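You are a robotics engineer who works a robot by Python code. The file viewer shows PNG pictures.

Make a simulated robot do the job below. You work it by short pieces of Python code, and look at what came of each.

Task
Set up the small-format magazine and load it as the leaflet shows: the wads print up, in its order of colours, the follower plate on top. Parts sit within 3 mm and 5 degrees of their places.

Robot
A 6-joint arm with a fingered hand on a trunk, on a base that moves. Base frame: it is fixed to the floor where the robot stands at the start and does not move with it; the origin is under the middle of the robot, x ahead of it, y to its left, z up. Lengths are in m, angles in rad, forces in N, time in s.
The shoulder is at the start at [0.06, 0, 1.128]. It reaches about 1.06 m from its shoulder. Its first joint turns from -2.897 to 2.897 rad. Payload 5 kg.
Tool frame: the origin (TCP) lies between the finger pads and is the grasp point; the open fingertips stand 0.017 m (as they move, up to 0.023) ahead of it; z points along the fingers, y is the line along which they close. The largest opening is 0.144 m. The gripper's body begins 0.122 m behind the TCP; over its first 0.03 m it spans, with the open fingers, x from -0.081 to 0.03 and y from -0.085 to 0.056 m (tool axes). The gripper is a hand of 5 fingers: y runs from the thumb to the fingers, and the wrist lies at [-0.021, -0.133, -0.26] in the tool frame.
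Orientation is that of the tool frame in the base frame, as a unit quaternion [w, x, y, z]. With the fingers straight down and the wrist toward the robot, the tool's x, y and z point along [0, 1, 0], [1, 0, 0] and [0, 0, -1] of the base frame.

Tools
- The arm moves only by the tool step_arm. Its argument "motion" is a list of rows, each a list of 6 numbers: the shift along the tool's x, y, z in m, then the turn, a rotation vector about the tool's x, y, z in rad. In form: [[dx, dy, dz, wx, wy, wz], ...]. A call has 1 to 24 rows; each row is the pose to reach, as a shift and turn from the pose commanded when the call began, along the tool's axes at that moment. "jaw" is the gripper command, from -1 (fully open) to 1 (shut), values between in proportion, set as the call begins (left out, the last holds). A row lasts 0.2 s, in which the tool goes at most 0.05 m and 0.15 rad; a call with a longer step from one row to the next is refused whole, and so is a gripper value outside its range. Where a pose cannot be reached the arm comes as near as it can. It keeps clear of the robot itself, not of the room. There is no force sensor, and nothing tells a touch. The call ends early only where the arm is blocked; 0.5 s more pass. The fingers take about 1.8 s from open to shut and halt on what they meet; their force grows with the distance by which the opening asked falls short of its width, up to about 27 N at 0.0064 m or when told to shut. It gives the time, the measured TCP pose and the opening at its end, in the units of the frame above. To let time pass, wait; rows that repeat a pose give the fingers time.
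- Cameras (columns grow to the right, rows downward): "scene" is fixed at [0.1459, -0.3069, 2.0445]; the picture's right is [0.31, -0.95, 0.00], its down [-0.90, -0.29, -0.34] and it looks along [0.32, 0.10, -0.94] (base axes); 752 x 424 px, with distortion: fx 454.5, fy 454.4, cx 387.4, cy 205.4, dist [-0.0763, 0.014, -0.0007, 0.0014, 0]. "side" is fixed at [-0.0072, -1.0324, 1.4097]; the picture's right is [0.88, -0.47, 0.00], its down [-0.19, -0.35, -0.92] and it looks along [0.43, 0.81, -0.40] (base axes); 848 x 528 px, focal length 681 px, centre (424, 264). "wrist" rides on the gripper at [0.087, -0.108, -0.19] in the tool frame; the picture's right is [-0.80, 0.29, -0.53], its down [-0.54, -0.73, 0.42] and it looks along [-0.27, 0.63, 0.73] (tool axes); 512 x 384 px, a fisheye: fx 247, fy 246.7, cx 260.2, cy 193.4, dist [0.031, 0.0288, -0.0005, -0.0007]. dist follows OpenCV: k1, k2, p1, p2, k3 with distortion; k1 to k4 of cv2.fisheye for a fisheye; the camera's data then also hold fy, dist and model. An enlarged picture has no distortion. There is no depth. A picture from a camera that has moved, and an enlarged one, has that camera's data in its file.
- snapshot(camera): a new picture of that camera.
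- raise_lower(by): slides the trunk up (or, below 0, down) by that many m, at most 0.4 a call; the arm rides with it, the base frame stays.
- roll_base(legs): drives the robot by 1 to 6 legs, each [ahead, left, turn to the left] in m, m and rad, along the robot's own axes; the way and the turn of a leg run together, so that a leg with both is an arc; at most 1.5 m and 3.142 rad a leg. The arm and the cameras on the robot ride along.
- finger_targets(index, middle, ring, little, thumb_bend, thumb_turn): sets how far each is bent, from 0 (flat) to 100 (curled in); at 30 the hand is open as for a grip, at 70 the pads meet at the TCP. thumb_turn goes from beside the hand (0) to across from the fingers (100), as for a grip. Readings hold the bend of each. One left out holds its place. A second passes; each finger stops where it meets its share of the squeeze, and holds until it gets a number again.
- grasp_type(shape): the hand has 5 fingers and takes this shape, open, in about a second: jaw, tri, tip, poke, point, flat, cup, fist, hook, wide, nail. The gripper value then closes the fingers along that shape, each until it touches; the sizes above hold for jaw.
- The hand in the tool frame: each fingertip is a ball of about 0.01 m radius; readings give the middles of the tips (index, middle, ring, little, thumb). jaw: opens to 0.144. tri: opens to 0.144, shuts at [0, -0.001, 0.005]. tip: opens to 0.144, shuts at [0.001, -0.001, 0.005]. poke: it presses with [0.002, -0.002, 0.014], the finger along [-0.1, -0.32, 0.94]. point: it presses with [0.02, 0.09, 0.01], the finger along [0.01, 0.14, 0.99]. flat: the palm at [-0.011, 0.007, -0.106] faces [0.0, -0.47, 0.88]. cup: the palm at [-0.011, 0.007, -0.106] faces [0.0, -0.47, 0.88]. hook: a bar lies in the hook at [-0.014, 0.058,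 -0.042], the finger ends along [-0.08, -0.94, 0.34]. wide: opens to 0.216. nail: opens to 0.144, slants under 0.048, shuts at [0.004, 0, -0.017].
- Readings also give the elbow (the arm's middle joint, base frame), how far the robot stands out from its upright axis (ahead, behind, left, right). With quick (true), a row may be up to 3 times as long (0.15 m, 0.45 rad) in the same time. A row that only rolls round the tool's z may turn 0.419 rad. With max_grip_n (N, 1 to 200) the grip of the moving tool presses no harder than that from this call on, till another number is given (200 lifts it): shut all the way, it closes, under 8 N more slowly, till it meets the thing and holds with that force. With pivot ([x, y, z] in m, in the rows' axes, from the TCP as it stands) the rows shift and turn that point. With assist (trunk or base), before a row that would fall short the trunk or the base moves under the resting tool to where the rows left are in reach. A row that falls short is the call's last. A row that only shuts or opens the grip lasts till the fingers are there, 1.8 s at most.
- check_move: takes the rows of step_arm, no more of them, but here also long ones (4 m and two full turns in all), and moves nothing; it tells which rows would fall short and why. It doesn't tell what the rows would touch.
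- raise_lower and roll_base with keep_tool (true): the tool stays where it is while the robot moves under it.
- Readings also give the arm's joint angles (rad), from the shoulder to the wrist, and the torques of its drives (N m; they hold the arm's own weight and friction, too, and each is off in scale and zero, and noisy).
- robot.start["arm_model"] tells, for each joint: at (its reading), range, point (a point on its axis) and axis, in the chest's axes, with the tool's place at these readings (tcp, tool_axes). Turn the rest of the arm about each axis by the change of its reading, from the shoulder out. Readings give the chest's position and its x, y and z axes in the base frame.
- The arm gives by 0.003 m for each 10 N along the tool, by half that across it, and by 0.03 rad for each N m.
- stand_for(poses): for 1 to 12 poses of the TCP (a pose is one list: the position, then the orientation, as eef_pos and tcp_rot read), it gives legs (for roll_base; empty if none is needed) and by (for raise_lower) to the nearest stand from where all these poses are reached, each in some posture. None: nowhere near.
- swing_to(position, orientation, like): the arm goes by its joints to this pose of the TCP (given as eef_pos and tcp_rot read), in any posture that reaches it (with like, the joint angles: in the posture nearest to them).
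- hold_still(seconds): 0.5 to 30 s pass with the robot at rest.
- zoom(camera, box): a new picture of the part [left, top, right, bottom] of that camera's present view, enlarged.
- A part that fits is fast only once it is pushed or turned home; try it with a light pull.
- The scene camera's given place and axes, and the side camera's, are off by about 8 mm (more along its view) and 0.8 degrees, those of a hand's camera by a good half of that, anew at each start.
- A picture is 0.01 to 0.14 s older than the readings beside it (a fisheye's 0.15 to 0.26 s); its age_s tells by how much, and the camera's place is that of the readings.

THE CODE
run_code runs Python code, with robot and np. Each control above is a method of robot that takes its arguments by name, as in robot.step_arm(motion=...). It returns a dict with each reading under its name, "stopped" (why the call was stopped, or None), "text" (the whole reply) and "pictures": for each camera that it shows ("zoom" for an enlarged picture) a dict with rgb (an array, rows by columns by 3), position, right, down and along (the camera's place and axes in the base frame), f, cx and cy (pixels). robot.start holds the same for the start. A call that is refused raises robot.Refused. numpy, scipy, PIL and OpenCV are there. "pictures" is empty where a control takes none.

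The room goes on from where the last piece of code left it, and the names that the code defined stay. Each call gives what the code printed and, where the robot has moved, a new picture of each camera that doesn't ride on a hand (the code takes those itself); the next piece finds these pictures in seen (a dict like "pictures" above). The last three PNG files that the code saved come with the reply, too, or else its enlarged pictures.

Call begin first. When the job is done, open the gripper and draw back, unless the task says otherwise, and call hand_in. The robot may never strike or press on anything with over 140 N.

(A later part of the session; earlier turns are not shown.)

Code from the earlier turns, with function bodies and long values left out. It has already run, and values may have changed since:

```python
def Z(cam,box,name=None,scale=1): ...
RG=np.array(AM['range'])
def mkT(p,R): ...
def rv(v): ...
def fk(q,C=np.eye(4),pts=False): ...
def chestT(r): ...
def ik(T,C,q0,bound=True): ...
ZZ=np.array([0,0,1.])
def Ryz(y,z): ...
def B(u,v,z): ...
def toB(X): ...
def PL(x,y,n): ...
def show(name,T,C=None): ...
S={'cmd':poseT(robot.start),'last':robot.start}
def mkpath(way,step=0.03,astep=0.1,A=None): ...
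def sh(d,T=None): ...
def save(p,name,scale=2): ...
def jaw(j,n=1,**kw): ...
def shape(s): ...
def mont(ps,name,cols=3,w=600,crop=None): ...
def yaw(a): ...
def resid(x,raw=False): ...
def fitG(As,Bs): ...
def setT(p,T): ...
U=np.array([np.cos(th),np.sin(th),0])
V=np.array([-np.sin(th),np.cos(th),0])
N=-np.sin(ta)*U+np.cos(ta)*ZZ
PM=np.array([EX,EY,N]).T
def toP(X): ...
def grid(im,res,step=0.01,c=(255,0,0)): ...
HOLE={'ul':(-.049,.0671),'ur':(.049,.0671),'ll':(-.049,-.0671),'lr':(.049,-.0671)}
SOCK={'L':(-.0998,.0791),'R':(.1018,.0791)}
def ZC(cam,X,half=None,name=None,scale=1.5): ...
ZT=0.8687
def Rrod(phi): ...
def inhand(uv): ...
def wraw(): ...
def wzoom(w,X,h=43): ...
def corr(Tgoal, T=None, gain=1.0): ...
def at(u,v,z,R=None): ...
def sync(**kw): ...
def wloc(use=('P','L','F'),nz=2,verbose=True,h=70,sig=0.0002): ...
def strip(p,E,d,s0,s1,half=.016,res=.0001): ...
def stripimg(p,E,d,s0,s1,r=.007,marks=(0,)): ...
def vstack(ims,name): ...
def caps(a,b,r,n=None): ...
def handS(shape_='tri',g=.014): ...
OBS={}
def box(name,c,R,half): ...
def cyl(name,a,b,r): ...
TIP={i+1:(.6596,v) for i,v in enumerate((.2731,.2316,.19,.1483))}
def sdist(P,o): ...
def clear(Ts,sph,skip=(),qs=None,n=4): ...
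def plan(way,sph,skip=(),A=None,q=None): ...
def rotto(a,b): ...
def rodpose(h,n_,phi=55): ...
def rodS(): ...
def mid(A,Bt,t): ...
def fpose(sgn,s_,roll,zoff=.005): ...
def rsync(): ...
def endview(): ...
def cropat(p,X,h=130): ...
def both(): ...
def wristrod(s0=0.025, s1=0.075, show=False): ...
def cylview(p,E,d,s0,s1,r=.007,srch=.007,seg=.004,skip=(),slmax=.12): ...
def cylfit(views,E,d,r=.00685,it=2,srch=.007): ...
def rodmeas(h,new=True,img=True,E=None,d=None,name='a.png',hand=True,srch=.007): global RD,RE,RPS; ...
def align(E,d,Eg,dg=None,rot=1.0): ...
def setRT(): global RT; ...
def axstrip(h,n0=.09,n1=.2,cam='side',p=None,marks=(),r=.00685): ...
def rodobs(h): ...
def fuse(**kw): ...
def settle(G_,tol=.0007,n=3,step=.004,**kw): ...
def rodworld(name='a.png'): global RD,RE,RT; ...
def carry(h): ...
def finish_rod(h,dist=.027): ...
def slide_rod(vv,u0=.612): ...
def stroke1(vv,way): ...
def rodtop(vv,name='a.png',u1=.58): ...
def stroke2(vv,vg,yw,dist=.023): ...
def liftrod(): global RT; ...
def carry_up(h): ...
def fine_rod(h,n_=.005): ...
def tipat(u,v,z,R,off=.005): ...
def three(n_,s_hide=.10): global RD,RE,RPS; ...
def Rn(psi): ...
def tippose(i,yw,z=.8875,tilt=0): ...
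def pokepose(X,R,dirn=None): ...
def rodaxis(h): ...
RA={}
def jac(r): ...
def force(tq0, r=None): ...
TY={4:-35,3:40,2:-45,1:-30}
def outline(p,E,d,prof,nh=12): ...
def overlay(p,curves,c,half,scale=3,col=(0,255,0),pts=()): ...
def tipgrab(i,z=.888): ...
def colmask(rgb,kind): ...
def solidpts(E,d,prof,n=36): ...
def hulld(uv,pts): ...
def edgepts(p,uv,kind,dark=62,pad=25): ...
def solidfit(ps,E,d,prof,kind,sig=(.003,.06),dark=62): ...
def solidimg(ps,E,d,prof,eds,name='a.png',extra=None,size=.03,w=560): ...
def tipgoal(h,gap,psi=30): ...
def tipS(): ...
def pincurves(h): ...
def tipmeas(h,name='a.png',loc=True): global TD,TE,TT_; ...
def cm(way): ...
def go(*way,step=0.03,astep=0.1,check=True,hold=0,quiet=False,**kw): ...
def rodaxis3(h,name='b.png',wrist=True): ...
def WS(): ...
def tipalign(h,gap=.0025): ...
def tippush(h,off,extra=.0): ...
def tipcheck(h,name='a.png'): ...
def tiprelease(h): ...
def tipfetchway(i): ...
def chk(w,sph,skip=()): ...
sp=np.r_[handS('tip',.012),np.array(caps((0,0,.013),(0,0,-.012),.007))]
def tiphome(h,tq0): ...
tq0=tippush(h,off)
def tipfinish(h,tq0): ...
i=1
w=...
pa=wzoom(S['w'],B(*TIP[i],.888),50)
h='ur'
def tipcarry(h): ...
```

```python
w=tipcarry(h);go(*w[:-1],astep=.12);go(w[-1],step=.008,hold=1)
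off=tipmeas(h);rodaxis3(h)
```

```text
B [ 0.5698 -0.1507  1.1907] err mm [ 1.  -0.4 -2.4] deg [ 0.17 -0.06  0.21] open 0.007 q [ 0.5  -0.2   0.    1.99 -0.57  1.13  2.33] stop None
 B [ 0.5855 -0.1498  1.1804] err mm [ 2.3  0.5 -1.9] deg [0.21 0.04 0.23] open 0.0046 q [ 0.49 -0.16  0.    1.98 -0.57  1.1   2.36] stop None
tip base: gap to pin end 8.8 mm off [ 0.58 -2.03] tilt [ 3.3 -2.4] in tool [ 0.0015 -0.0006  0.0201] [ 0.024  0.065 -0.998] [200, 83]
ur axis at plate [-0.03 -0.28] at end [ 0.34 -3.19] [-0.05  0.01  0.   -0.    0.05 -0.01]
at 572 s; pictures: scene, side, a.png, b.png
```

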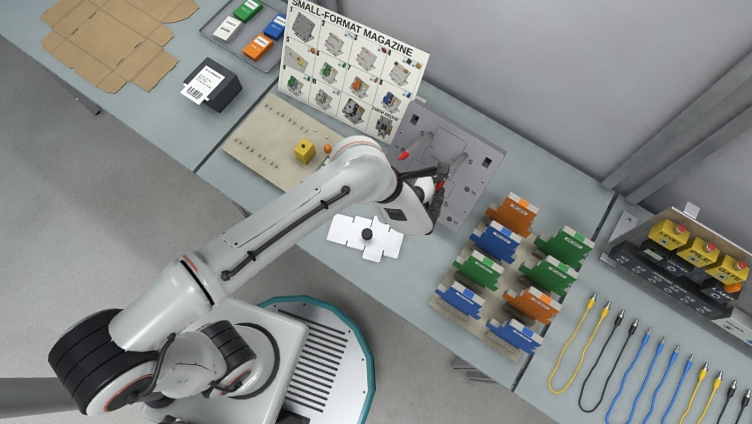

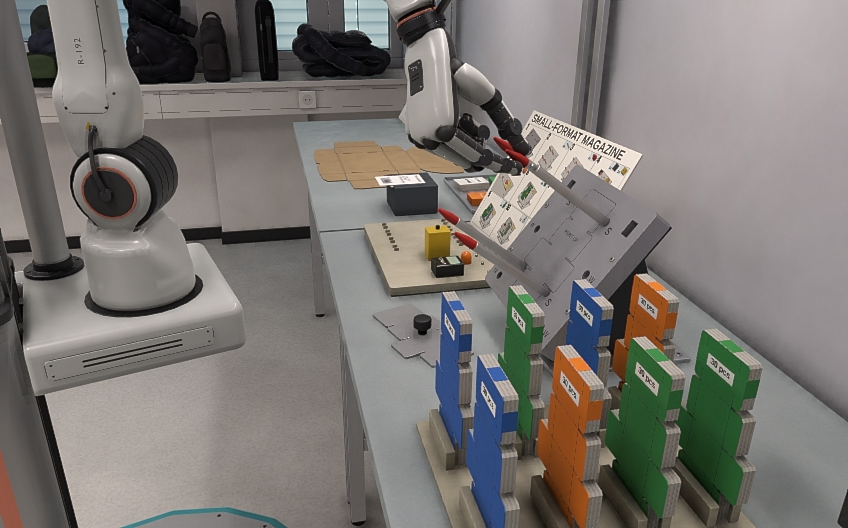

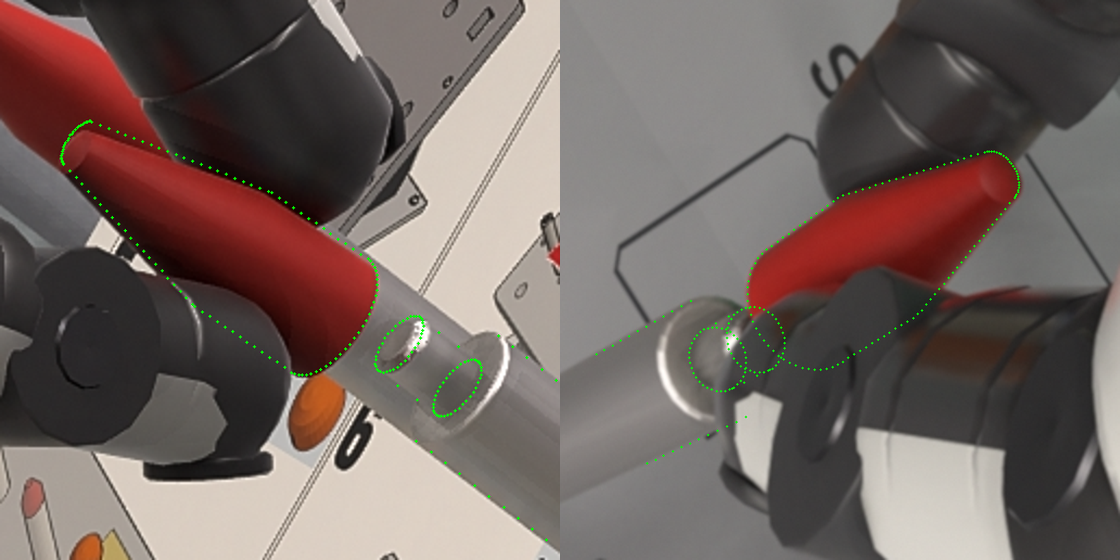

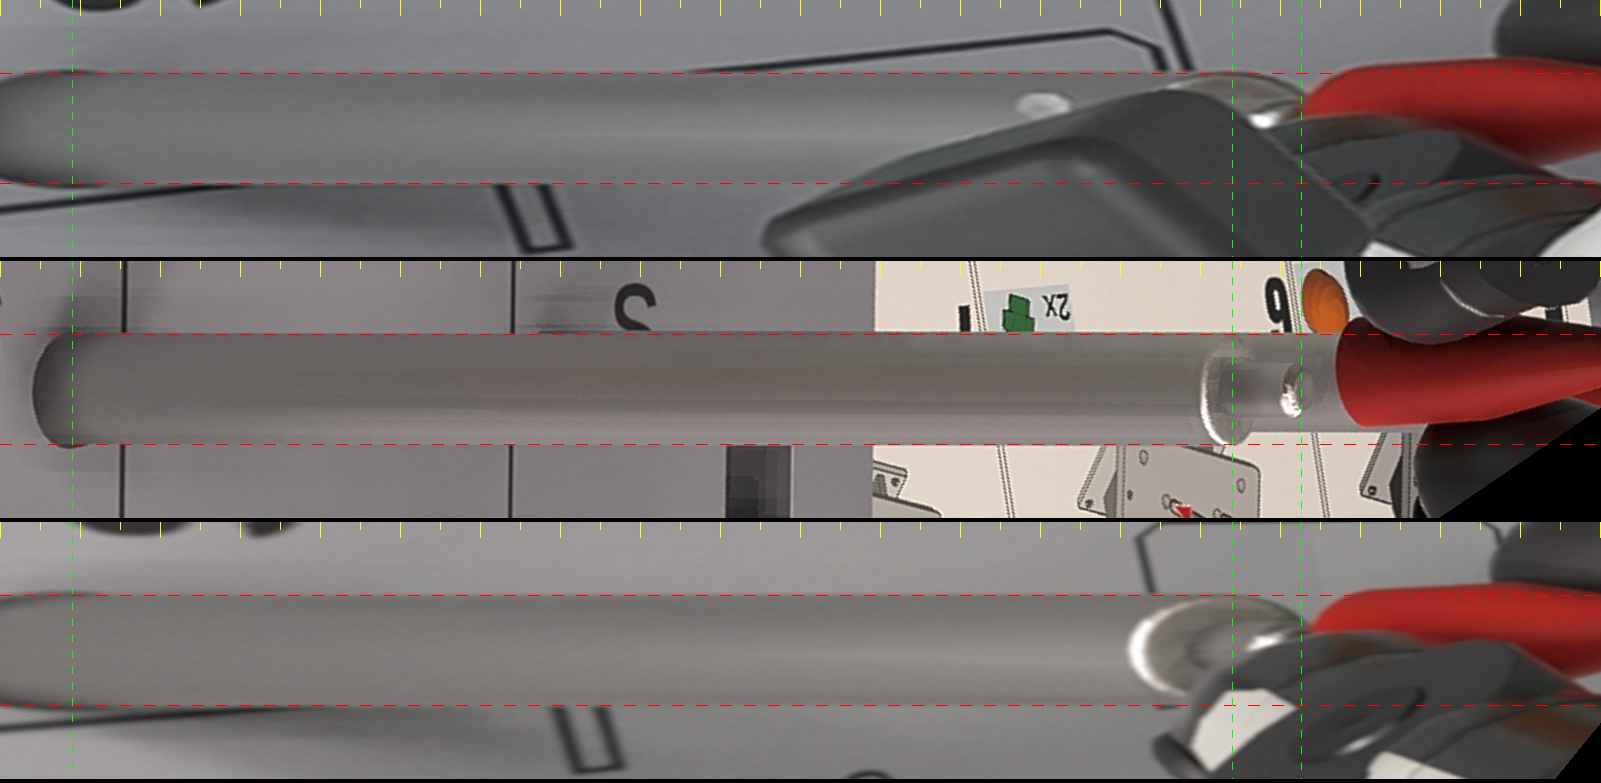

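```python
off=tipalign(h);tq0=tippush(h,off)
```

```text
tip base: gap to pin end 2.6 mm off [ 0.24 -0.1 ] tilt [-0.4  0.7] in tool [ 0.0014 -0.0007  0.0197] [ 0.017  0.029 -0.999] [207, 86]
F [-0.3 -0.5 -2.7]
tip base: gap to pin end -1.9 mm off [0.2  0.14] tilt [-1.4 -0.7] in tool [ 0.0018 -0.0009  0.0196] [-0.009  0.04  -0.999] [201, 85]
at 575 s; pictures: scene, side, a.png, b.png
```

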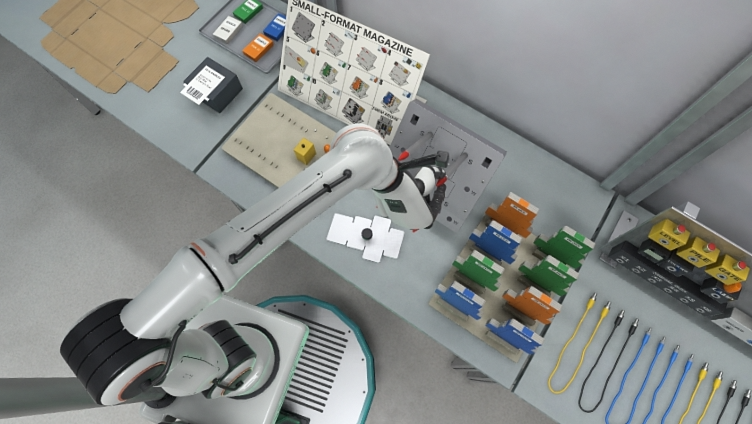

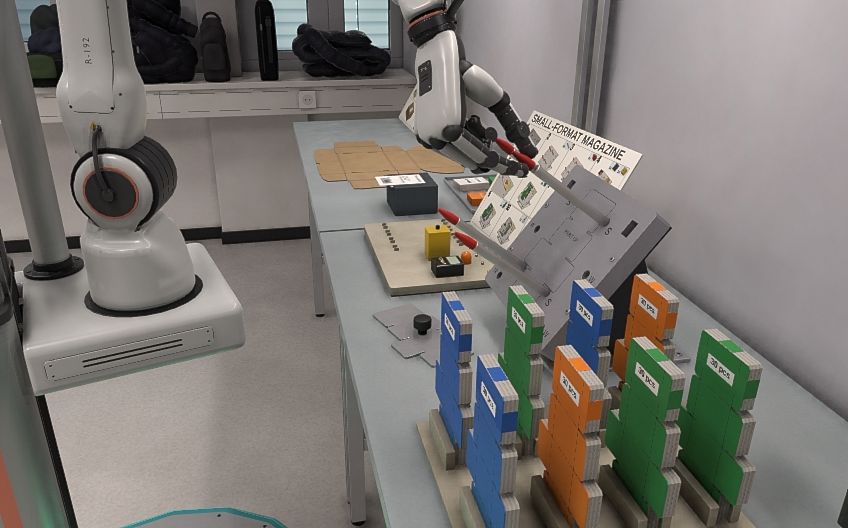

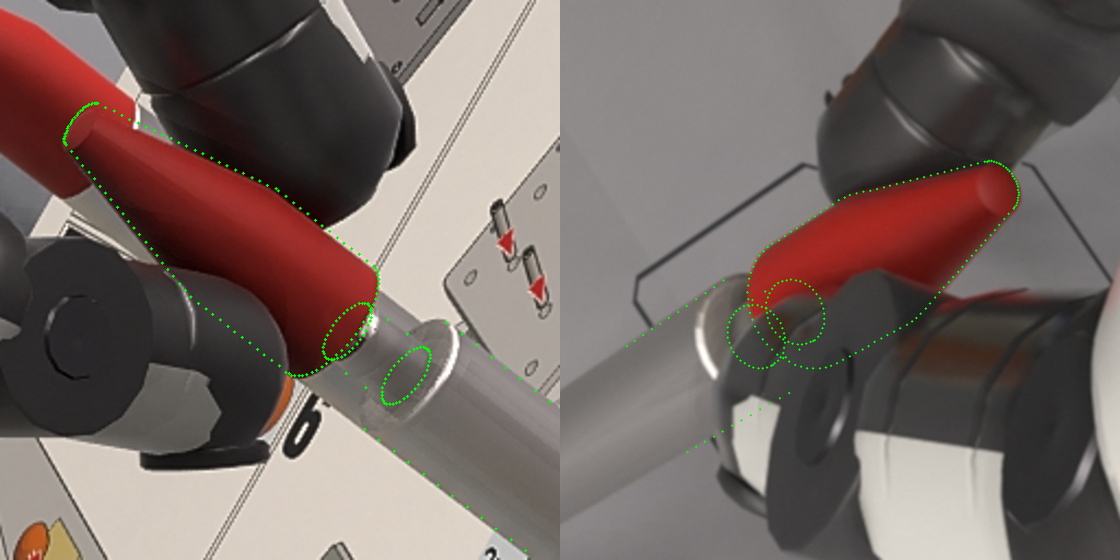

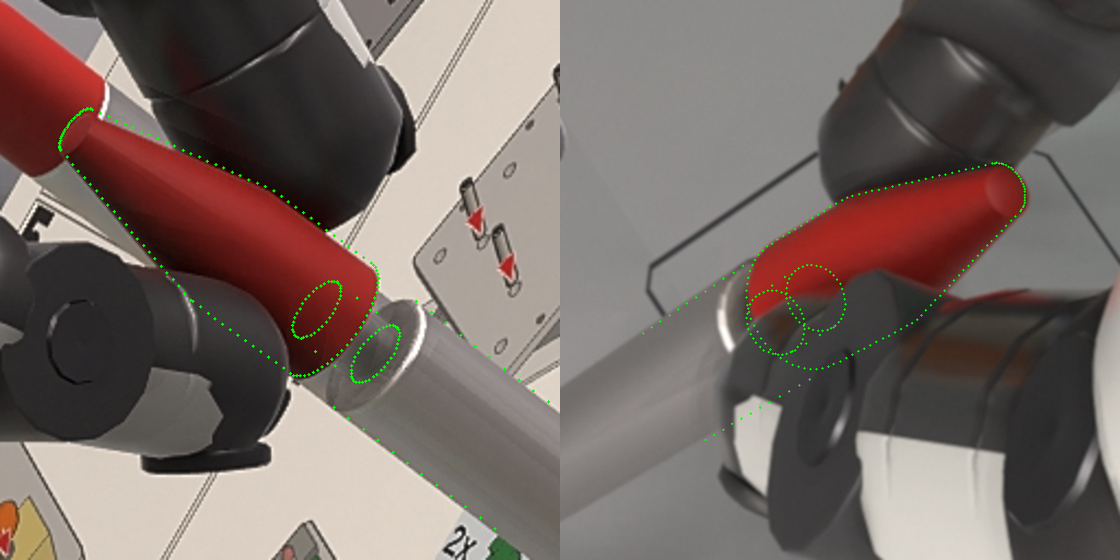

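```python
tiphome(h,tq0)
```

```text
F [ 1.  -0.4 -7. ] 0.0068
tip base: gap to pin end -0.9 mm off [6.2  0.55] tilt [-23.9  -1.7] in tool [0.0072 0.002  0.0164] [-0.359 -0.142 -0.922] [206, 109]
F [ 1.1  0.3 -8. ] 0.0068
tip base: gap to pin end -7.4 mm off [-0.27 -0.03] tilt [-0.5 -1.7] in tool [ 0.0013 -0.0007  0.0191] [-0.004  0.064 -0.998] [93, 109]
F [ 1.3  0.6 -8.7] 0.0071
tip base: gap to pin end -8.2 mm off [0.68 1.07] tilt [ 1.3 -0.8] in tool [ 0.0013 -0.0013  0.018 ] [ 0.031  0.065 -0.997] [95, 77]
at 580 s; pictures: scene, side, b.png
```

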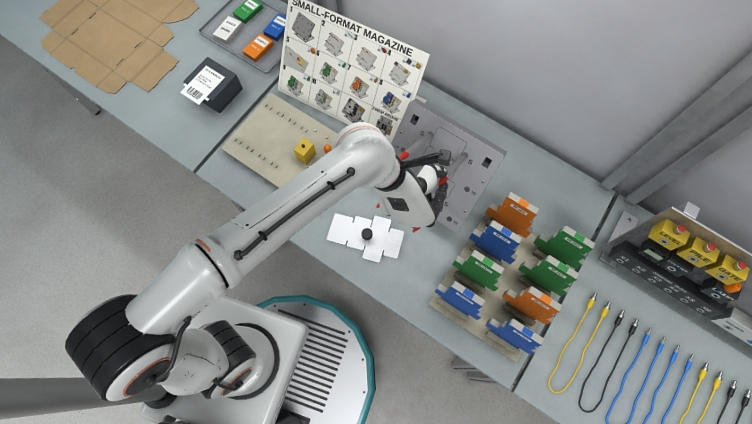

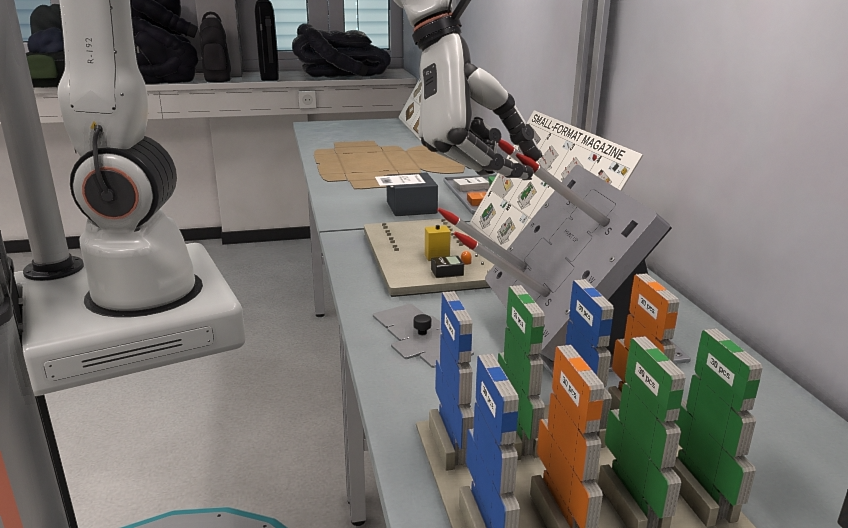

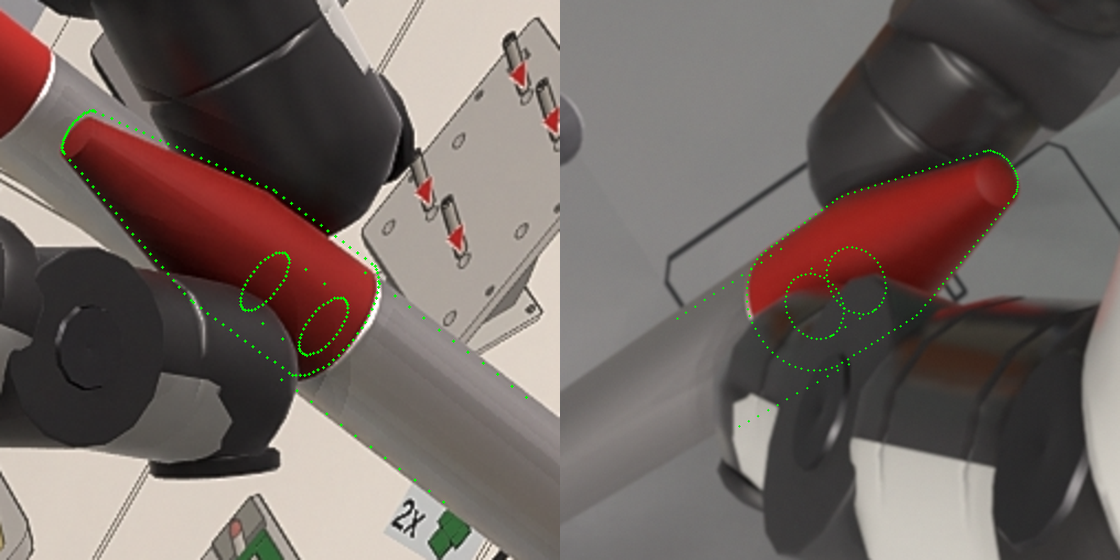

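```python
tipfinish(h,tq0)
```

```text
F [  1.1   0.4 -10.9]
tip base: gap to pin end -8.3 mm off [0.6  1.17] tilt [ 1.3 -0.6] in tool [ 0.0013 -0.0012  0.0177] [ 0.034  0.062 -0.997] [95, 82]
ur axis at plate [-0.11 -0.48] at end [ 0.11 -3.38] [ 0. -0. -0.  0.]
ur tip base above shoulder 0.19 mm off [0.12 0.16] tilt [0.5 0.2]
at 586 s; pictures: scene, side, b.png, a.png
```

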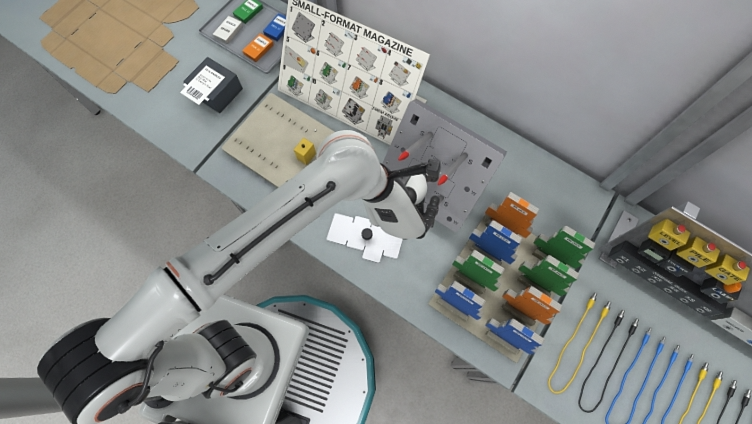

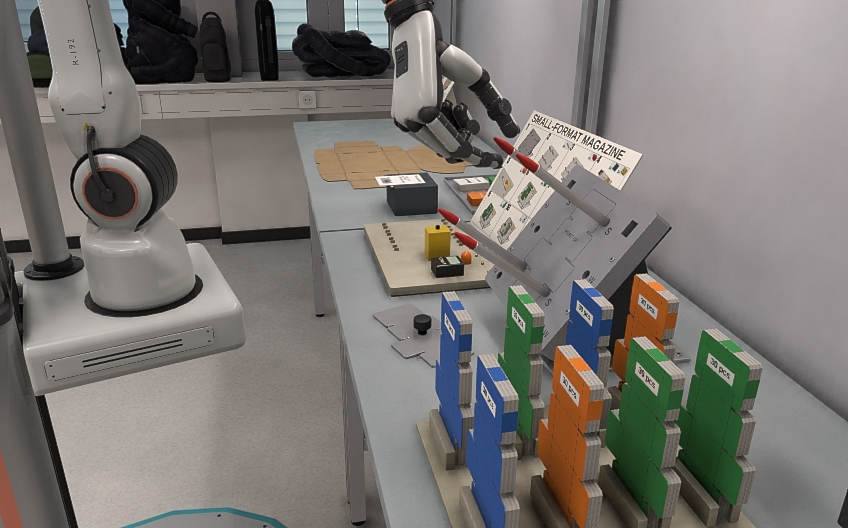

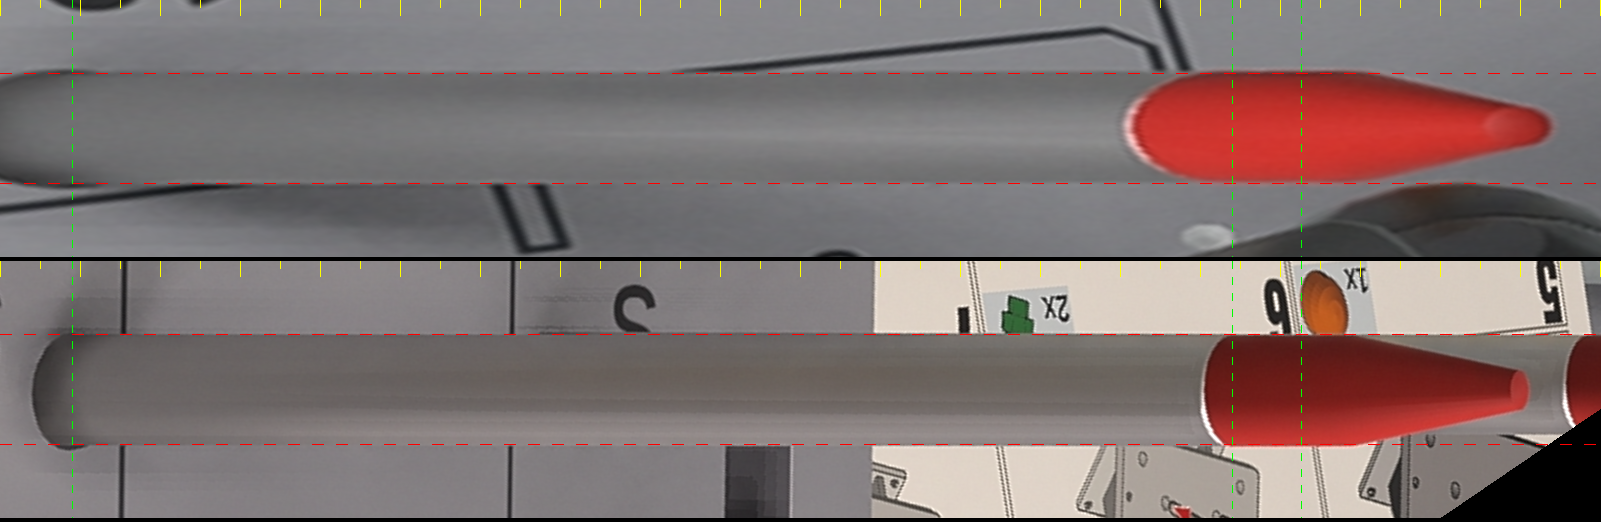

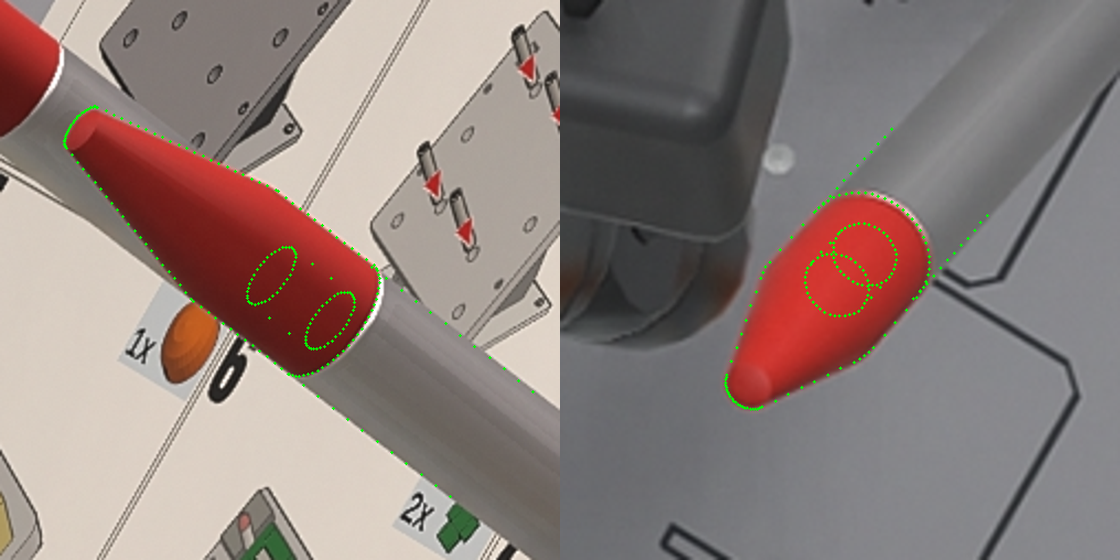

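```python
w=[sh(N*.03),mkT(B(.50,.02,1.25),yaw(-90)@Ryz(U,-ZZ))]
chk(w,handS('tip',.028));go(*w,astep=.13)
ps=[Z('scene',b) for b in ([375,48,431,96],[272,36,328,84],[326,88,382,136],[356,100,412,148])]
mont(ps,'a.png',2,800)
print(ps[0]['rgb'].shape)
```

```text
reach True 25 25 [-0.04 -0.03  0.    1.62 -1.37  2.15  1.09] min|q6| 1.25 max|q6| 2.15 min q4 1.62
    ('Tur', np.float64(34.5), 0, [0.001, 0.024, 0.006])
    ('Rur', np.float64(57.9), 0, [0.001, 0.024, 0.006])
    ('Tul', np.float64(62.6), 9, [0.0, -0.024, 0.004])
    ('Rul', np.float64(86.6), 8, [0.0, -0.024, 0.004])
q2min -0.28 q7 1.09 2.34
 B [0.5022 0.0191 1.2484] err mm [ 2.2 -0.9 -1.6] deg [-0.11 -0.02  0.22] open 0.0317 q [-0.04 -0.02  0.    1.62 -1.36  2.14  1.1 ] stop None
(421, 752, 3)
at 589 s; pictures: scene, side, a.png
```

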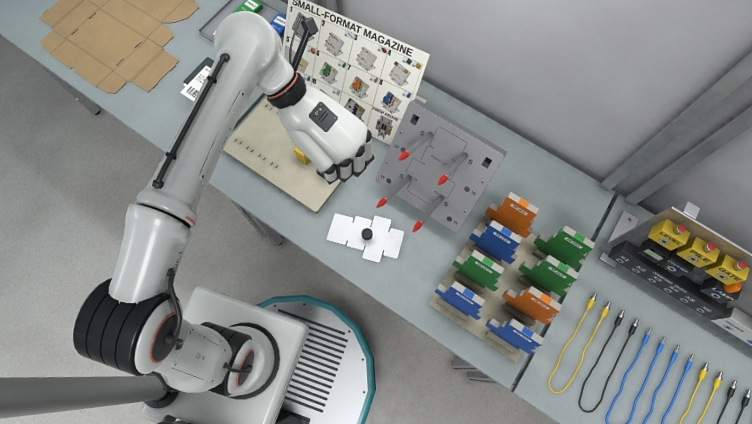

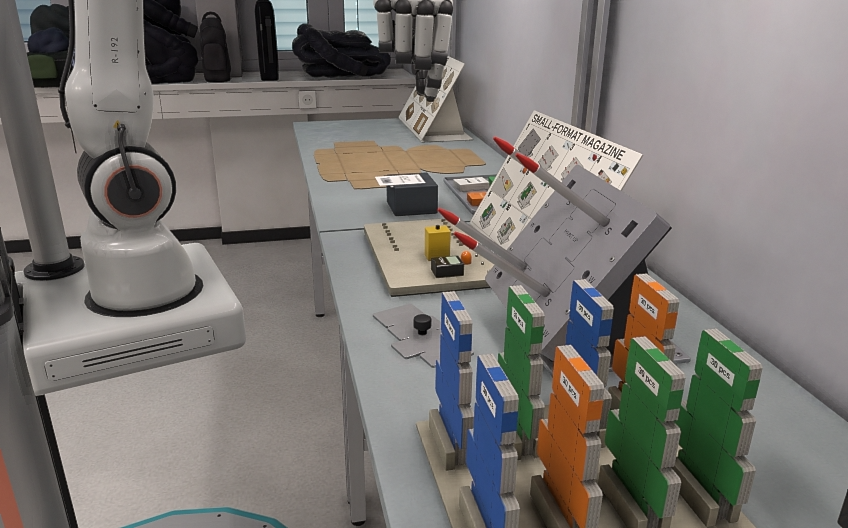

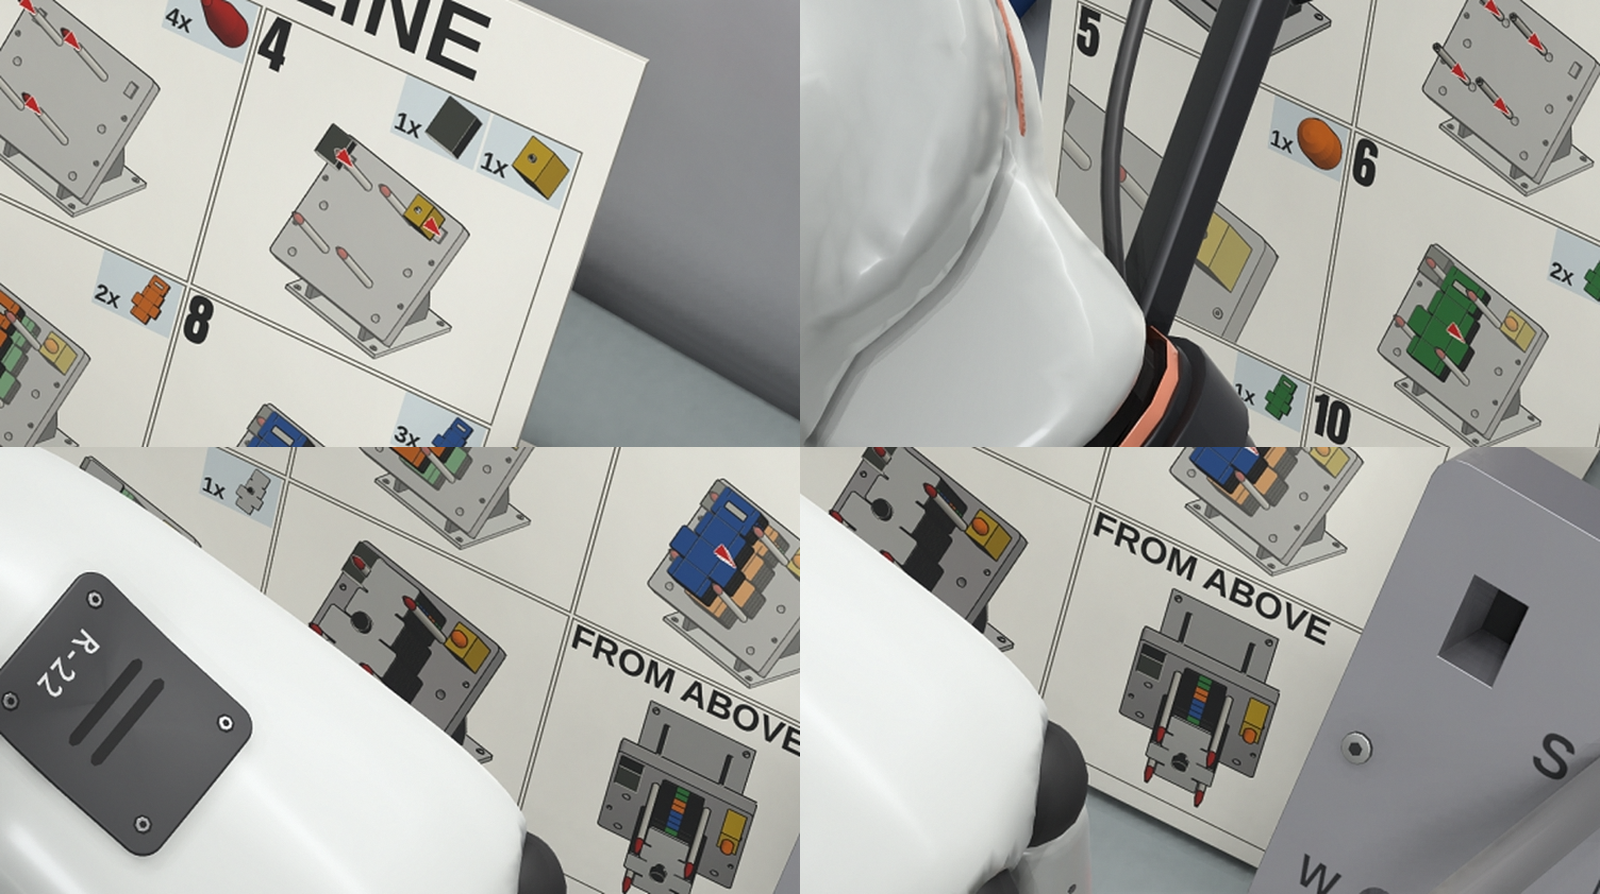

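```python
print(RG)
# object frame: x right, y up-slope/away, z normal
def objT_tray(u,v,z): return mkT(B(u,v,z),np.c_[-V,U,ZZ])
def objT_plate(x,y,n=0): return mkT(PL(x,y,n),PM)
def gripT(hz,lean=0,ysign=1,pitch=0):
    R=Ryz(np.array([0,ysign*1.,0]),np.array([0,0,-1.]))
    R=rv(np.array([0,np.radians(lean),0]))@rv(np.array([np.radians(pitch),0,0]))@R   # lean>0: hand body to the right
    return mkT(np.array([0,0,hz])-R@np.array([0,0,.005]),R)
print(SOCK)
CT0=objT_tray(.5793,.1626,ZT);CP0=objT_plate(*SOCK['L']);YT0=objT_tray(.58,.2432,ZT);YP0=objT_plate(*SOCK['R'])
Cc=chestT(S['last'])
for nm,sh_,g in (('b tri','tri',gripT(.016,0,-1)),('b tri-10','tri',gripT(.016,-10,-1)),('a tip-30','tip',gripT(.016,-30,1)),('a tip-40','tip',gripT(.016,-40,1))):
    print('=====',nm)
    show('tray',CT0@g,Cc);show('plate',CP0@g,Cc)
    print(clear([CT0@g],handS(sh_,.066),('counter','tray','table')));print(clear([sh(N*k,CP0@g) for k in (0,.03,.06)],handS(sh_,.066),('plate',)))
for nm,sh_,g in (('yellow tri','tri',gripT(.04,0,1)),('yellow tri 10','tri',gripT(.04,10,1))):
    print('=====',nm)
    show('tray',YT0@g,Cc);show('plate',YP0@g,Cc)
    print(clear([YT0@g],handS(sh_,.056),('yellow','tray','table')));print(clear([sh(N*k,YP0@g) for k in (0,.03,.06)],handS(sh_,.056),('plate',)))
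```

```text
[[-2.8623  2.8623]
 [-1.4661  2.0595]
 [ 0.      0.    ]
 [ 0.0349  2.5656]
 [-2.8623  2.8623]
 [-2.8623  2.8623]
 [-3.002   3.002 ]]
{'L': (-0.0998, 0.0791), 'R': (0.1018, 0.0791)}
===== b tri
tray 
    [ 0.02  0.88  0.    1.21 -2.29 -2.07  0.91] elbow [0.35 0.09 1.32] wrist [0.71 0.18 1.15]
    [ 0.02  0.88  0.    1.21 -0.55  2.07  2.66] elbow [0.35 0.09 1.32] wrist [0.71 0.18 1.15]
plate 
    [ 0.27  0.29  0.    1.6  -2.83 -1.16  0.32] elbow [0.2  0.02 1.45] wrist [0.6  0.02 1.36]
    [ 0.27  0.29  0.    1.6  -0.31  1.16  2.83] elbow [0.2  0.02 1.45] wrist [0.6  0.02 1.36]
[('yellow', np.float64(4.4), 0, [-0.06, 0.021, -0.066]), ('lamp', np.float64(22.9), 0, [0.0, -0.043, 0.004]), ('plate', np.float64(38.6), 0, [0.087, -0.108, -0.19]), ('Rul', np.float64(99.5), 0, [0.087, -0.108, -0.19])]
[('Rul', np.float64(12.9), 0, [0.011, 0.023, -0.115]), ('Tul', np.float64(13.8), 1, [0.011, 0.023, -0.115]), ('Rll', np.float64(69.6), 0, [0.014, 0.066, -0.046]), ('Tll', np.float64(75.0), 2, [0.014, 0.066, -0.046])]
===== b tri-10
tray 
    [-0.04  0.93  0.    1.14 -2.34 -2.15  1.11] elbow [0.35 0.11 1.31] wrist [0.71 0.23 1.14]
    [-0.04  0.93  0.    1.14 -0.69  2.15  2.76] elbow [0.35 0.11 1.31] wrist [0.71 0.23 1.14]
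plate NONE
[('yellow', np.float64(-7.3), 0, [-0.06, 0.021, -0.066]), ('lamp', np.float64(21.7), 0, [0.0, -0.048, -0.004]), ('plate', np.float64(71.6), 0, [0.087, -0.108, -0.19]), ('leaflet', np.float64(102.5), 0, [-0.021, -0.133, -0.26])]
[('Rul', np.float64(29.2), 2, [0.012, 0.043, 0.006]), ('Tul', np.float64(34.5), 1, [0.011, 0.023, -0.115]), ('Rll', np.float64(73.4), 0, [0.012, 0.064, -0.012]), ('Tll', np.float64(78.5), 2, [0.014, 0.066, -0.046])]
===== a tip-30
tray 
    [-0.32  0.44  0.    2.05 -1.52  0.89  1.22] elbow [0.22 0.12 1.43] wrist [0.45 0.28 1.13]
    [-0.32  0.44  0.    2.06  2.09 -0.89 -1.45] elbow [0.22 0.12 1.43] wrist [0.45 0.28 1.12]
plate 
    [ 0.04  0.31  0.    2.24 -2.81  1.36  2.07] elbow [0.2  0.05 1.45] wrist [0.46 0.11 1.14]
    [ 0.04  0.31  0.    2.24  1.1  -1.36 -0.31] elbow [0.2  0.05 1.45] wrist [0.46 0.11 1.14]
[('lamp', np.float64(13.7), 0, [0.004, 0.054, -0.028]), ('yellow', np.float64(16.8), 0, [0.014, 0.047, -0.081]), ('plate', np.float64(102.9), 0, [-0.063, 0.048, -0.064]), ('leaflet', np.float64(107.7), 0, [0.001, 0.054, -0.02])]
[('Rul', np.float64(23.8), 0, [-0.059, 0.012, -0.066]), ('Tul', np.float64(25.8), 2, [-0.059, 0.012, -0.066]), ('Rll', np.float64(87.1), 0, [0.0, -0.063, -0.028]), ('Tll', np.float64(93.8), 2, [0.0, -0.07, -0.075])]
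===== a tip-40
tray 
    [-0.39  0.54  0.    1.97 -1.58  1.1   1.1 ] elbow [0.23 0.15 1.41] wrist [0.45 0.32 1.1 ]
    [-0.39  0.54  0.    1.98  2.15 -1.1  -1.44] elbow [0.23 0.15 1.41] wrist [0.45 0.32 1.1 ]
plate 
    [-0.04  0.4   0.    2.15 -2.68  1.52  1.83] elbow [0.22 0.07 1.44] wrist [0.47 0.15 1.12]
    [-0.04  0.4   0.    2.15  1.34 -1.52 -0.42] elbow [0.22 0.07 1.44] wrist [0.47 0.15 1.12]
[('lamp', np.float64(7.0), 0, [0.008, 0.054, -0.036]), ('yellow', np.float64(7.2), 0, [0.012, 0.036, -0.107]), ('leaflet', np.float64(106.3), 0, [0.001, 0.054, -0.02]), ('plate', np.float64(119.0), 0, [-0.063, 0.048, -0.064])]
[('Rul', np.float64(37.5), 0, [-0.059, 0.012, -0.066]), ('Tul', np.float64(39.2), 2, [-0.059, 0.012, -0.066]), ('Rll', np.float64(90.1), 0, [0.0, -0.063, -0.028]), ('stand', np.float64(98.2), 0, [0.0, -0.043, 0.004])]
===== yellow tri
tray 
    [-0.21  0.28  0.    2.14 -1.23  0.36  1.43] elbow [0.18 0.08 1.46] wrist [0.45 0.22 1.17]
    [-0.21  0.28  0.    2.14  2.09 -0.36 -1.53] elbow [0.18 0.08 1.46] wrist [0.45 0.22 1.17]
plate 
    [ 0.87  0.29  0.    2.15 -0.41 -1.17  0.77] elbow [ 0.18 -0.06  1.45] wrist [ 0.42 -0.22  1.17]
[('lamp', np.float64(12.1), 0, [-0.012, 0.038, 0.006]), ('counter', np.float64(38.2), 0, [-0.012, 0.038, 0.006]), ('leaflet', np.float64(105.8), 0, [0.012, 0.059, -0.012]), ('plate', np.float64(140.0), 0, [-0.063, 0.048, -0.064])]
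[('Tur', np.float64(19.4), 0, [0.007, -0.015, -0.139]), ('Rur', np.float64(25.2), 0, [0.008, -0.002, -0.131]), ('Tlr', np.float64(51.2), 0, [0.087, -0.108, -0.19]), ('wadA', np.float64(66.9), 0, [-0.021, -0.133, -0.26])]
===== yellow tri 10
tray 
    [-0.12  0.26  0.    2.2  -1.34  0.12  1.7 ] elbow [0.18 0.07 1.46] wrist [0.45 0.18 1.17]
    [-0.12  0.26  0.    2.2   1.85 -0.12 -1.38] elbow [0.18 0.07 1.46] wrist [0.45 0.18 1.17]
plate 
    [ 0.94  0.37  0.    2.05 -0.6  -1.28  1.04] elbow [ 0.19 -0.08  1.44] wrist [ 0.42 -0.27  1.16]
    [ 0.94  0.37  0.    2.05  1.83  1.28 -2.82] elbow [ 0.19 -0.08  1.44] wrist [ 0.42 -0.27  1.16]
[('lamp', np.float64(11.0), 0, [-0.012, 0.038, 0.006]), ('counter', np.float64(38.0), 0, [-0.012, 0.038, 0.006]), ('leaflet', np.float64(106.9), 0, [-0.012, 0.059, -0.012]), ('plate', np.float64(121.6), 0, [-0.063, 0.036, -0.107])]
[('Rur', np.float64(38.6), 2, [0.0, -0.038, 0.004]), ('Tur', np.float64(42.7), 0, [0.008, -0.002, -0.131]), ('wadA', np.float64(48.2), 0, [-0.021, -0.133, -0.26]), ('Tlr', np.float64(53.7), 0, [0.087, -0.108, -0.19])]
at 589 s; pictures: none, as the robot has not moved
```

```python
for nm,sh_,g in [(f'yellow b {l}','tri',gripT(.04,l,-1)) for l in (22,28,34)]:
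    print('=====',nm)
    show('tray',YT0@g,Cc);show('plate',YP0@g,Cc)
    print(clear([YT0@g],handS(sh_,.056),('yellow','tray','table')));print(clear([sh(N*k,YP0@g) for k in (0,.03,.06)],handS(sh_,.056),()))
for l in (0,-3,-6):
    g=gripT(.016,l,-1);show('counter %d'%l,CP0@g,Cc);show('counter up',sh(N*.06,CP0@g),Cc);print(clear([sh(N*k,CP0@g) for k in (0,.03,.06,.09)],handS('tri',.066),('plate',)))
print(OBS['leaflet'],toB(OBS['leaflet'][1]))
```

```text
===== yellow b 22
tray 
    [ 0.05  0.85  0.    1.23 -2.02 -2.05  0.68] elbow [0.35 0.08 1.33] wrist [0.71 0.16 1.16]
    [ 0.05  0.85  0.    1.23 -0.25  2.05  2.45] elbow [0.35 0.08 1.33] wrist [0.71 0.16 1.16]
plate 
    [ 0.79  0.49  0.    1.3  -2.28 -1.58 -0.41] elbow [ 0.24 -0.08  1.42] wrist [ 0.59 -0.28  1.37]
    [ 0.79  0.49  0.    1.3  -0.08  1.58  1.79] elbow [ 0.24 -0.08  1.42] wrist [ 0.59 -0.28  1.37]
[('lamp', np.float64(21.9), 0, [0.0, -0.038, 0.004]), ('counter', np.float64(38.1), 0, [0.012, 0.038, 0.006]), ('plate', np.float64(42.6), 0, [0.087, -0.108, -0.19]), ('leaflet', np.float64(113.8), 0, [0.0, -0.059, -0.028])]
[('Rur', np.float64(4.4), 0, [-0.06, 0.021, -0.066]), ('Tur', np.float64(5.3), 1, [-0.06, 0.021, -0.066]), ('plate', np.float64(23.1), 0, [0.012, 0.038, 0.006]), ('wadC', np.float64(40.9), 0, [0.014, 0.064, -0.046])]
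===== yellow b 28
tray 
    [ 0.09  0.85  0.    1.26 -1.96 -2.04  0.58] elbow [0.35 0.07 1.33] wrist [0.71 0.14 1.15]
    [ 0.09  0.85  0.    1.26 -0.18  2.04  2.35] elbow [0.35 0.07 1.33] wrist [0.71 0.14 1.15]
plate 
    [ 0.82  0.56  0.    1.21 -2.18 -1.71 -0.45] elbow [ 0.25 -0.1   1.41] wrist [ 0.6  -0.31  1.36]
    [ 0.82  0.56  0.    1.21 -0.09  1.71  1.65] elbow [ 0.25 -0.1   1.41] wrist [ 0.6  -0.31  1.36]
[('lamp', np.float64(21.8), 0, [0.0, -0.038, 0.004]), ('plate', np.float64(25.2), 0, [0.087, -0.108, -0.19]), ('counter', np.float64(38.6), 0, [0.012, 0.038, 0.006]), ('stand', np.float64(102.2), 0, [0.087, -0.108, -0.19])]
[('Rur', np.float64(13.5), 0, [-0.06, 0.021, -0.066]), ('Tur', np.float64(14.4), 1, [-0.06, 0.021, -0.066]), ('plate', np.float64(22.0), 0, [0.012, 0.038, 0.006]), ('wadC', np.float64(36.2), 0, [0.014, 0.064, -0.046])]
===== yellow b 34
tray 
    [ 0.13  0.86  0.    1.28 -1.9  -2.05  0.48] elbow [0.35 0.06 1.33] wrist [0.71 0.11 1.14]
    [ 0.13  0.86  0.    1.28 -0.13  2.05  2.25] elbow [0.35 0.06 1.33] wrist [0.71 0.11 1.14]
plate 
    [ 0.84  0.63  0.    1.11 -2.08 -1.85 -0.46] elbow [ 0.26 -0.11  1.39] wrist [ 0.61 -0.33  1.36]
    [ 0.84  0.63  0.    1.11 -0.11  1.85  1.5 ] elbow [ 0.26 -0.11  1.39] wrist [ 0.61 -0.33  1.36]
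[('plate', np.float64(10.2), 0, [0.087, -0.108, -0.19]), ('lamp', np.float64(21.6), 0, [0.0, -0.043, -0.004]), ('counter', np.float64(38.8), 0, [0.012, 0.045, 0.0]), ('stand', np.float64(80.1), 0, [0.087, -0.108, -0.19])]
[('plate', np.float64(21.0), 0, [0.012, 0.038, 0.006]), ('Rur', np.float64(23.0), 0, [-0.06, 0.021, -0.066]), ('Tur', np.float64(23.8), 1, [-0.06, 0.021, -0.066]), ('wadC', np.float64(31.7), 0, [0.014, 0.064, -0.046])]
counter 0 
    [ 0.27  0.29  0.    1.6  -2.83 -1.16  0.32] elbow [0.2  0.02 1.45] wrist [0.6  0.02 1.36]
    [ 0.27  0.29  0.    1.6  -0.31  1.16  2.83] elbow [0.2  0.02 1.45] wrist [0.6  0.02 1.36]
counter up 
    [ 0.27  0.14  0.    1.7  -2.81 -1.21  0.34] elbow [0.15 0.02 1.47] wrist [0.55 0.02 1.4 ]
    [ 0.27  0.14  0.    1.7  -0.33  1.21  2.81] elbow [0.15 0.02 1.47] wrist [0.55 0.02 1.4 ]
[('Rul', np.float64(12.9), 0, [0.011, 0.023, -0.115]), ('Tul', np.float64(13.8), 1, [0.011, 0.023, -0.115]), ('Rll', np.float64(69.6), 0, [0.014, 0.066, -0.046]), ('Tll', np.float64(72.3), 3, [0.014, 0.066, -0.046])]
counter -3 
    [ 0.24  0.3   0.    1.6  -0.37  1.16  2.92] elbow [0.2  0.02 1.45] wrist [0.6  0.03 1.36]
counter up 
    [ 0.24  0.14  0.    1.7  -2.86 -1.22  0.42] elbow [0.15 0.02 1.47] wrist [0.55 0.03 1.4 ]
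    [ 0.24  0.14  0.    1.7  -0.39  1.22  2.9 ] elbow [0.15 0.02 1.47] wrist [0.55 0.03 1.4 ]
[('Rul', np.float64(19.1), 0, [0.011, 0.023, -0.115]), ('Tul', np.float64(20.0), 1, [0.011, 0.023, -0.115]), ('Rll', np.float64(70.8), 0, [0.014, 0.066, -0.046]), ('Tll', np.float64(73.5), 3, [0.014, 0.066, -0.046])]
counter -6 
    [ 0.22  0.3   0.    1.59 -0.43  1.17  3.  ] elbow [0.2  0.03 1.45] wrist [0.6  0.05 1.36]
counter up 
    [ 0.21  0.15  0.    1.7  -0.45  1.22  2.98] elbow [0.15 0.02 1.47] wrist [0.56 0.05 1.4 ]
[('Rul', np.float64(25.3), 0, [0.011, 0.023, -0.115]), ('Tul', np.float64(26.2), 1, [0.011, 0.023, -0.115]), ('Rll', np.float64(72.0), 0, [0.014, 0.066, -0.046]), ('Tll', np.float64(74.7), 3, [0.014, 0.066, -0.046])]
('b', array([0.8588, 0.0329, 0.9939]), array([[-0.1725,  0.4926, -0.853 ],
       [-0.985 , -0.0863,  0.1494],
       [ 0.    ,  0.866 ,  0.5001]]), array([0.235, 0.165, 0.004])) [0.8187 0.2614 0.9939]
at 589 s; pictures: none, as the robot has not moved
```

```python
GY=gripT(.042,28,-1)
Gy=YT0@GY
w=[mkT(B(.50,.16,1.2),mid(S['cmd'],Gy,.6)[:3,:3]),sh(ZZ*.18-U*.04+V*.02,Gy),sh(ZZ*.07,Gy),Gy]
chk(w,handS('tri',.06),skip=('yellow',))
print(clear(mkpath(w[:3],.015,.06),handS('tri',.144),n=3))
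```

```text
reach False 10 41 [-0.03  0.27  0.    1.32 -1.53  2.86  1.06] min|q6| 2.22 max|q6| 2.86 min q4 1.32
    ('Tul', np.float64(91.7), 0, [0.012, 0.04, 0.006])
    ('Rul', np.float64(115.3), 0, [0.012, 0.04, 0.006])
    ('Tur', np.float64(145.2), 0, [0.012, 0.061, -0.012])
    ('Tll', np.float64(150.9), 3, [0.012, 0.04, 0.006])
q2min 0.0 q7 1.0 1.09
[('plate', np.float64(52.3), 35, [0.087, -0.108, -0.19]), ('yellow', np.float64(58.1), 35, [0.012, 0.082, 0.006]), ('lamp', np.float64(85.5), 35, [0.0, -0.082, 0.004])]
at 589 s; pictures: none, as the robot has not moved
```

```python
def jway(T1,qg,q0=None,n=None):
    C=chestT(S['last']);q0=np.array(S['last']['joint angles'] if q0 is None else q0);q1,e=ik(T1,C,np.array(qg,float))
    assert e<1e-3,('ik',e,q1)
    n=n or max(2,int(np.abs(q1-q0).max()/.12)+1)
    return [fk(q0+(q1-q0)*t,C) for t in np.linspace(0,1,n+1)[1:-1]]+[T1],q1
qy=[0.09,0.85,0,1.26,-0.18,2.04,2.35]
w1,q1=jway(sh(ZZ*.09,Gy),qy);print(q1.round(2))
for T in w1: print(toB(T[:3,3]).round(3),toB(T[:3,2]).round(2))
chk(w1+[Gy],handS('tri',.06),skip=('yellow',))
print(np.linalg.norm(fk(np.array(S['last']['joint angles']),chestT(S['last']))[:3,3]-S['cmd'][:3,3]))
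```

```text
[ 0.09  0.74  0.    1.2  -0.3   2.26  2.3 ]
[0.515 0.047 1.218] [ 0.01  0.09 -1.  ]
[0.526 0.072 1.19 ] [ 0.01  0.17 -0.99]
[0.536 0.096 1.163] [ 0.02  0.24 -0.97]
[0.545 0.119 1.137] [ 0.03  0.29 -0.96]
[0.553 0.141 1.112] [ 0.04  0.34 -0.94]
[0.559 0.163 1.088] [ 0.04  0.38 -0.92]
[0.565 0.184 1.065] [ 0.04  0.41 -0.91]
[0.571 0.204 1.044] [ 0.04  0.43 -0.9 ]
[0.576 0.223 1.024] [ 0.02  0.45 -0.89]
[0.58  0.241 1.005] [-0.    0.47 -0.88]
reach True 36 36 [ 0.09  0.85  0.    1.26 -0.19  2.04  2.35] min|q6| 2.04 max|q6| 2.26 min q4 1.2
    ('lamp', np.float64(22.5), 35, [0.0, -0.04, 0.004])
    ('tray', np.float64(23.7), 35, [0.012, 0.04, 0.006])
    ('plate', np.float64(25.6), 35, [0.087, -0.108, -0.19])
    ('counter', np.float64(39.3), 35, [0.012, 0.04, 0.006])
q2min -0.0 q7 1.13 2.35
0.004893463424636674
at 589 s; pictures: none, as the robot has not moved
```

```python
shape('tri');jaw(.17,1,max_grip_n=12)
go(*w1,step=.04,astep=.14,hold=1)
go(sh(ZZ*.06,Gy),step=.015,hold=1)
T=fuse();print(S['last']['opening'],S['last']['fingertips'])
Yc=B(.58,.2432,.91)
pa=wzoom(S['w'],Yc,60);pb=ZC('side',Yc);pc=ZC('scene',Yc)
mont([pa,pb,pc],'a.png',3,640);save(S['w'],'b.png',2)
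```

```text
B [0.5804 0.2414 1.0055] err mm [0.4 0.6 0.4] deg [0.14 0.09 0.12] open 0.0598 q [ 0.09  0.75  0.    1.2  -0.3   2.27  2.3 ] stop None
 B [0.5804 0.2416 0.9752] err mm [0.4 0.8 0.1] deg [0.14 0.23 0.23] open 0.0598 q [ 0.09  0.78  0.    1.22 -0.26  2.19  2.32] stop None
wloc n=5 res=0.13 true B [0.5818 0.2407 0.9742] true-cmd mm [ 1.8 -0.1 -0.9] deg [ 0.08 -0.03  0.1 ]
0.0598 [[0.0125, 0.0403, 0.0061], [-0.0125, 0.0402, 0.0054], [-0.0344, -0.0096, -0.0781], [-0.0507, -0.0125, -0.088], [0.0004, -0.0406, 0.0043]]
at 599 s; pictures: scene, side, a.png, b.png
```

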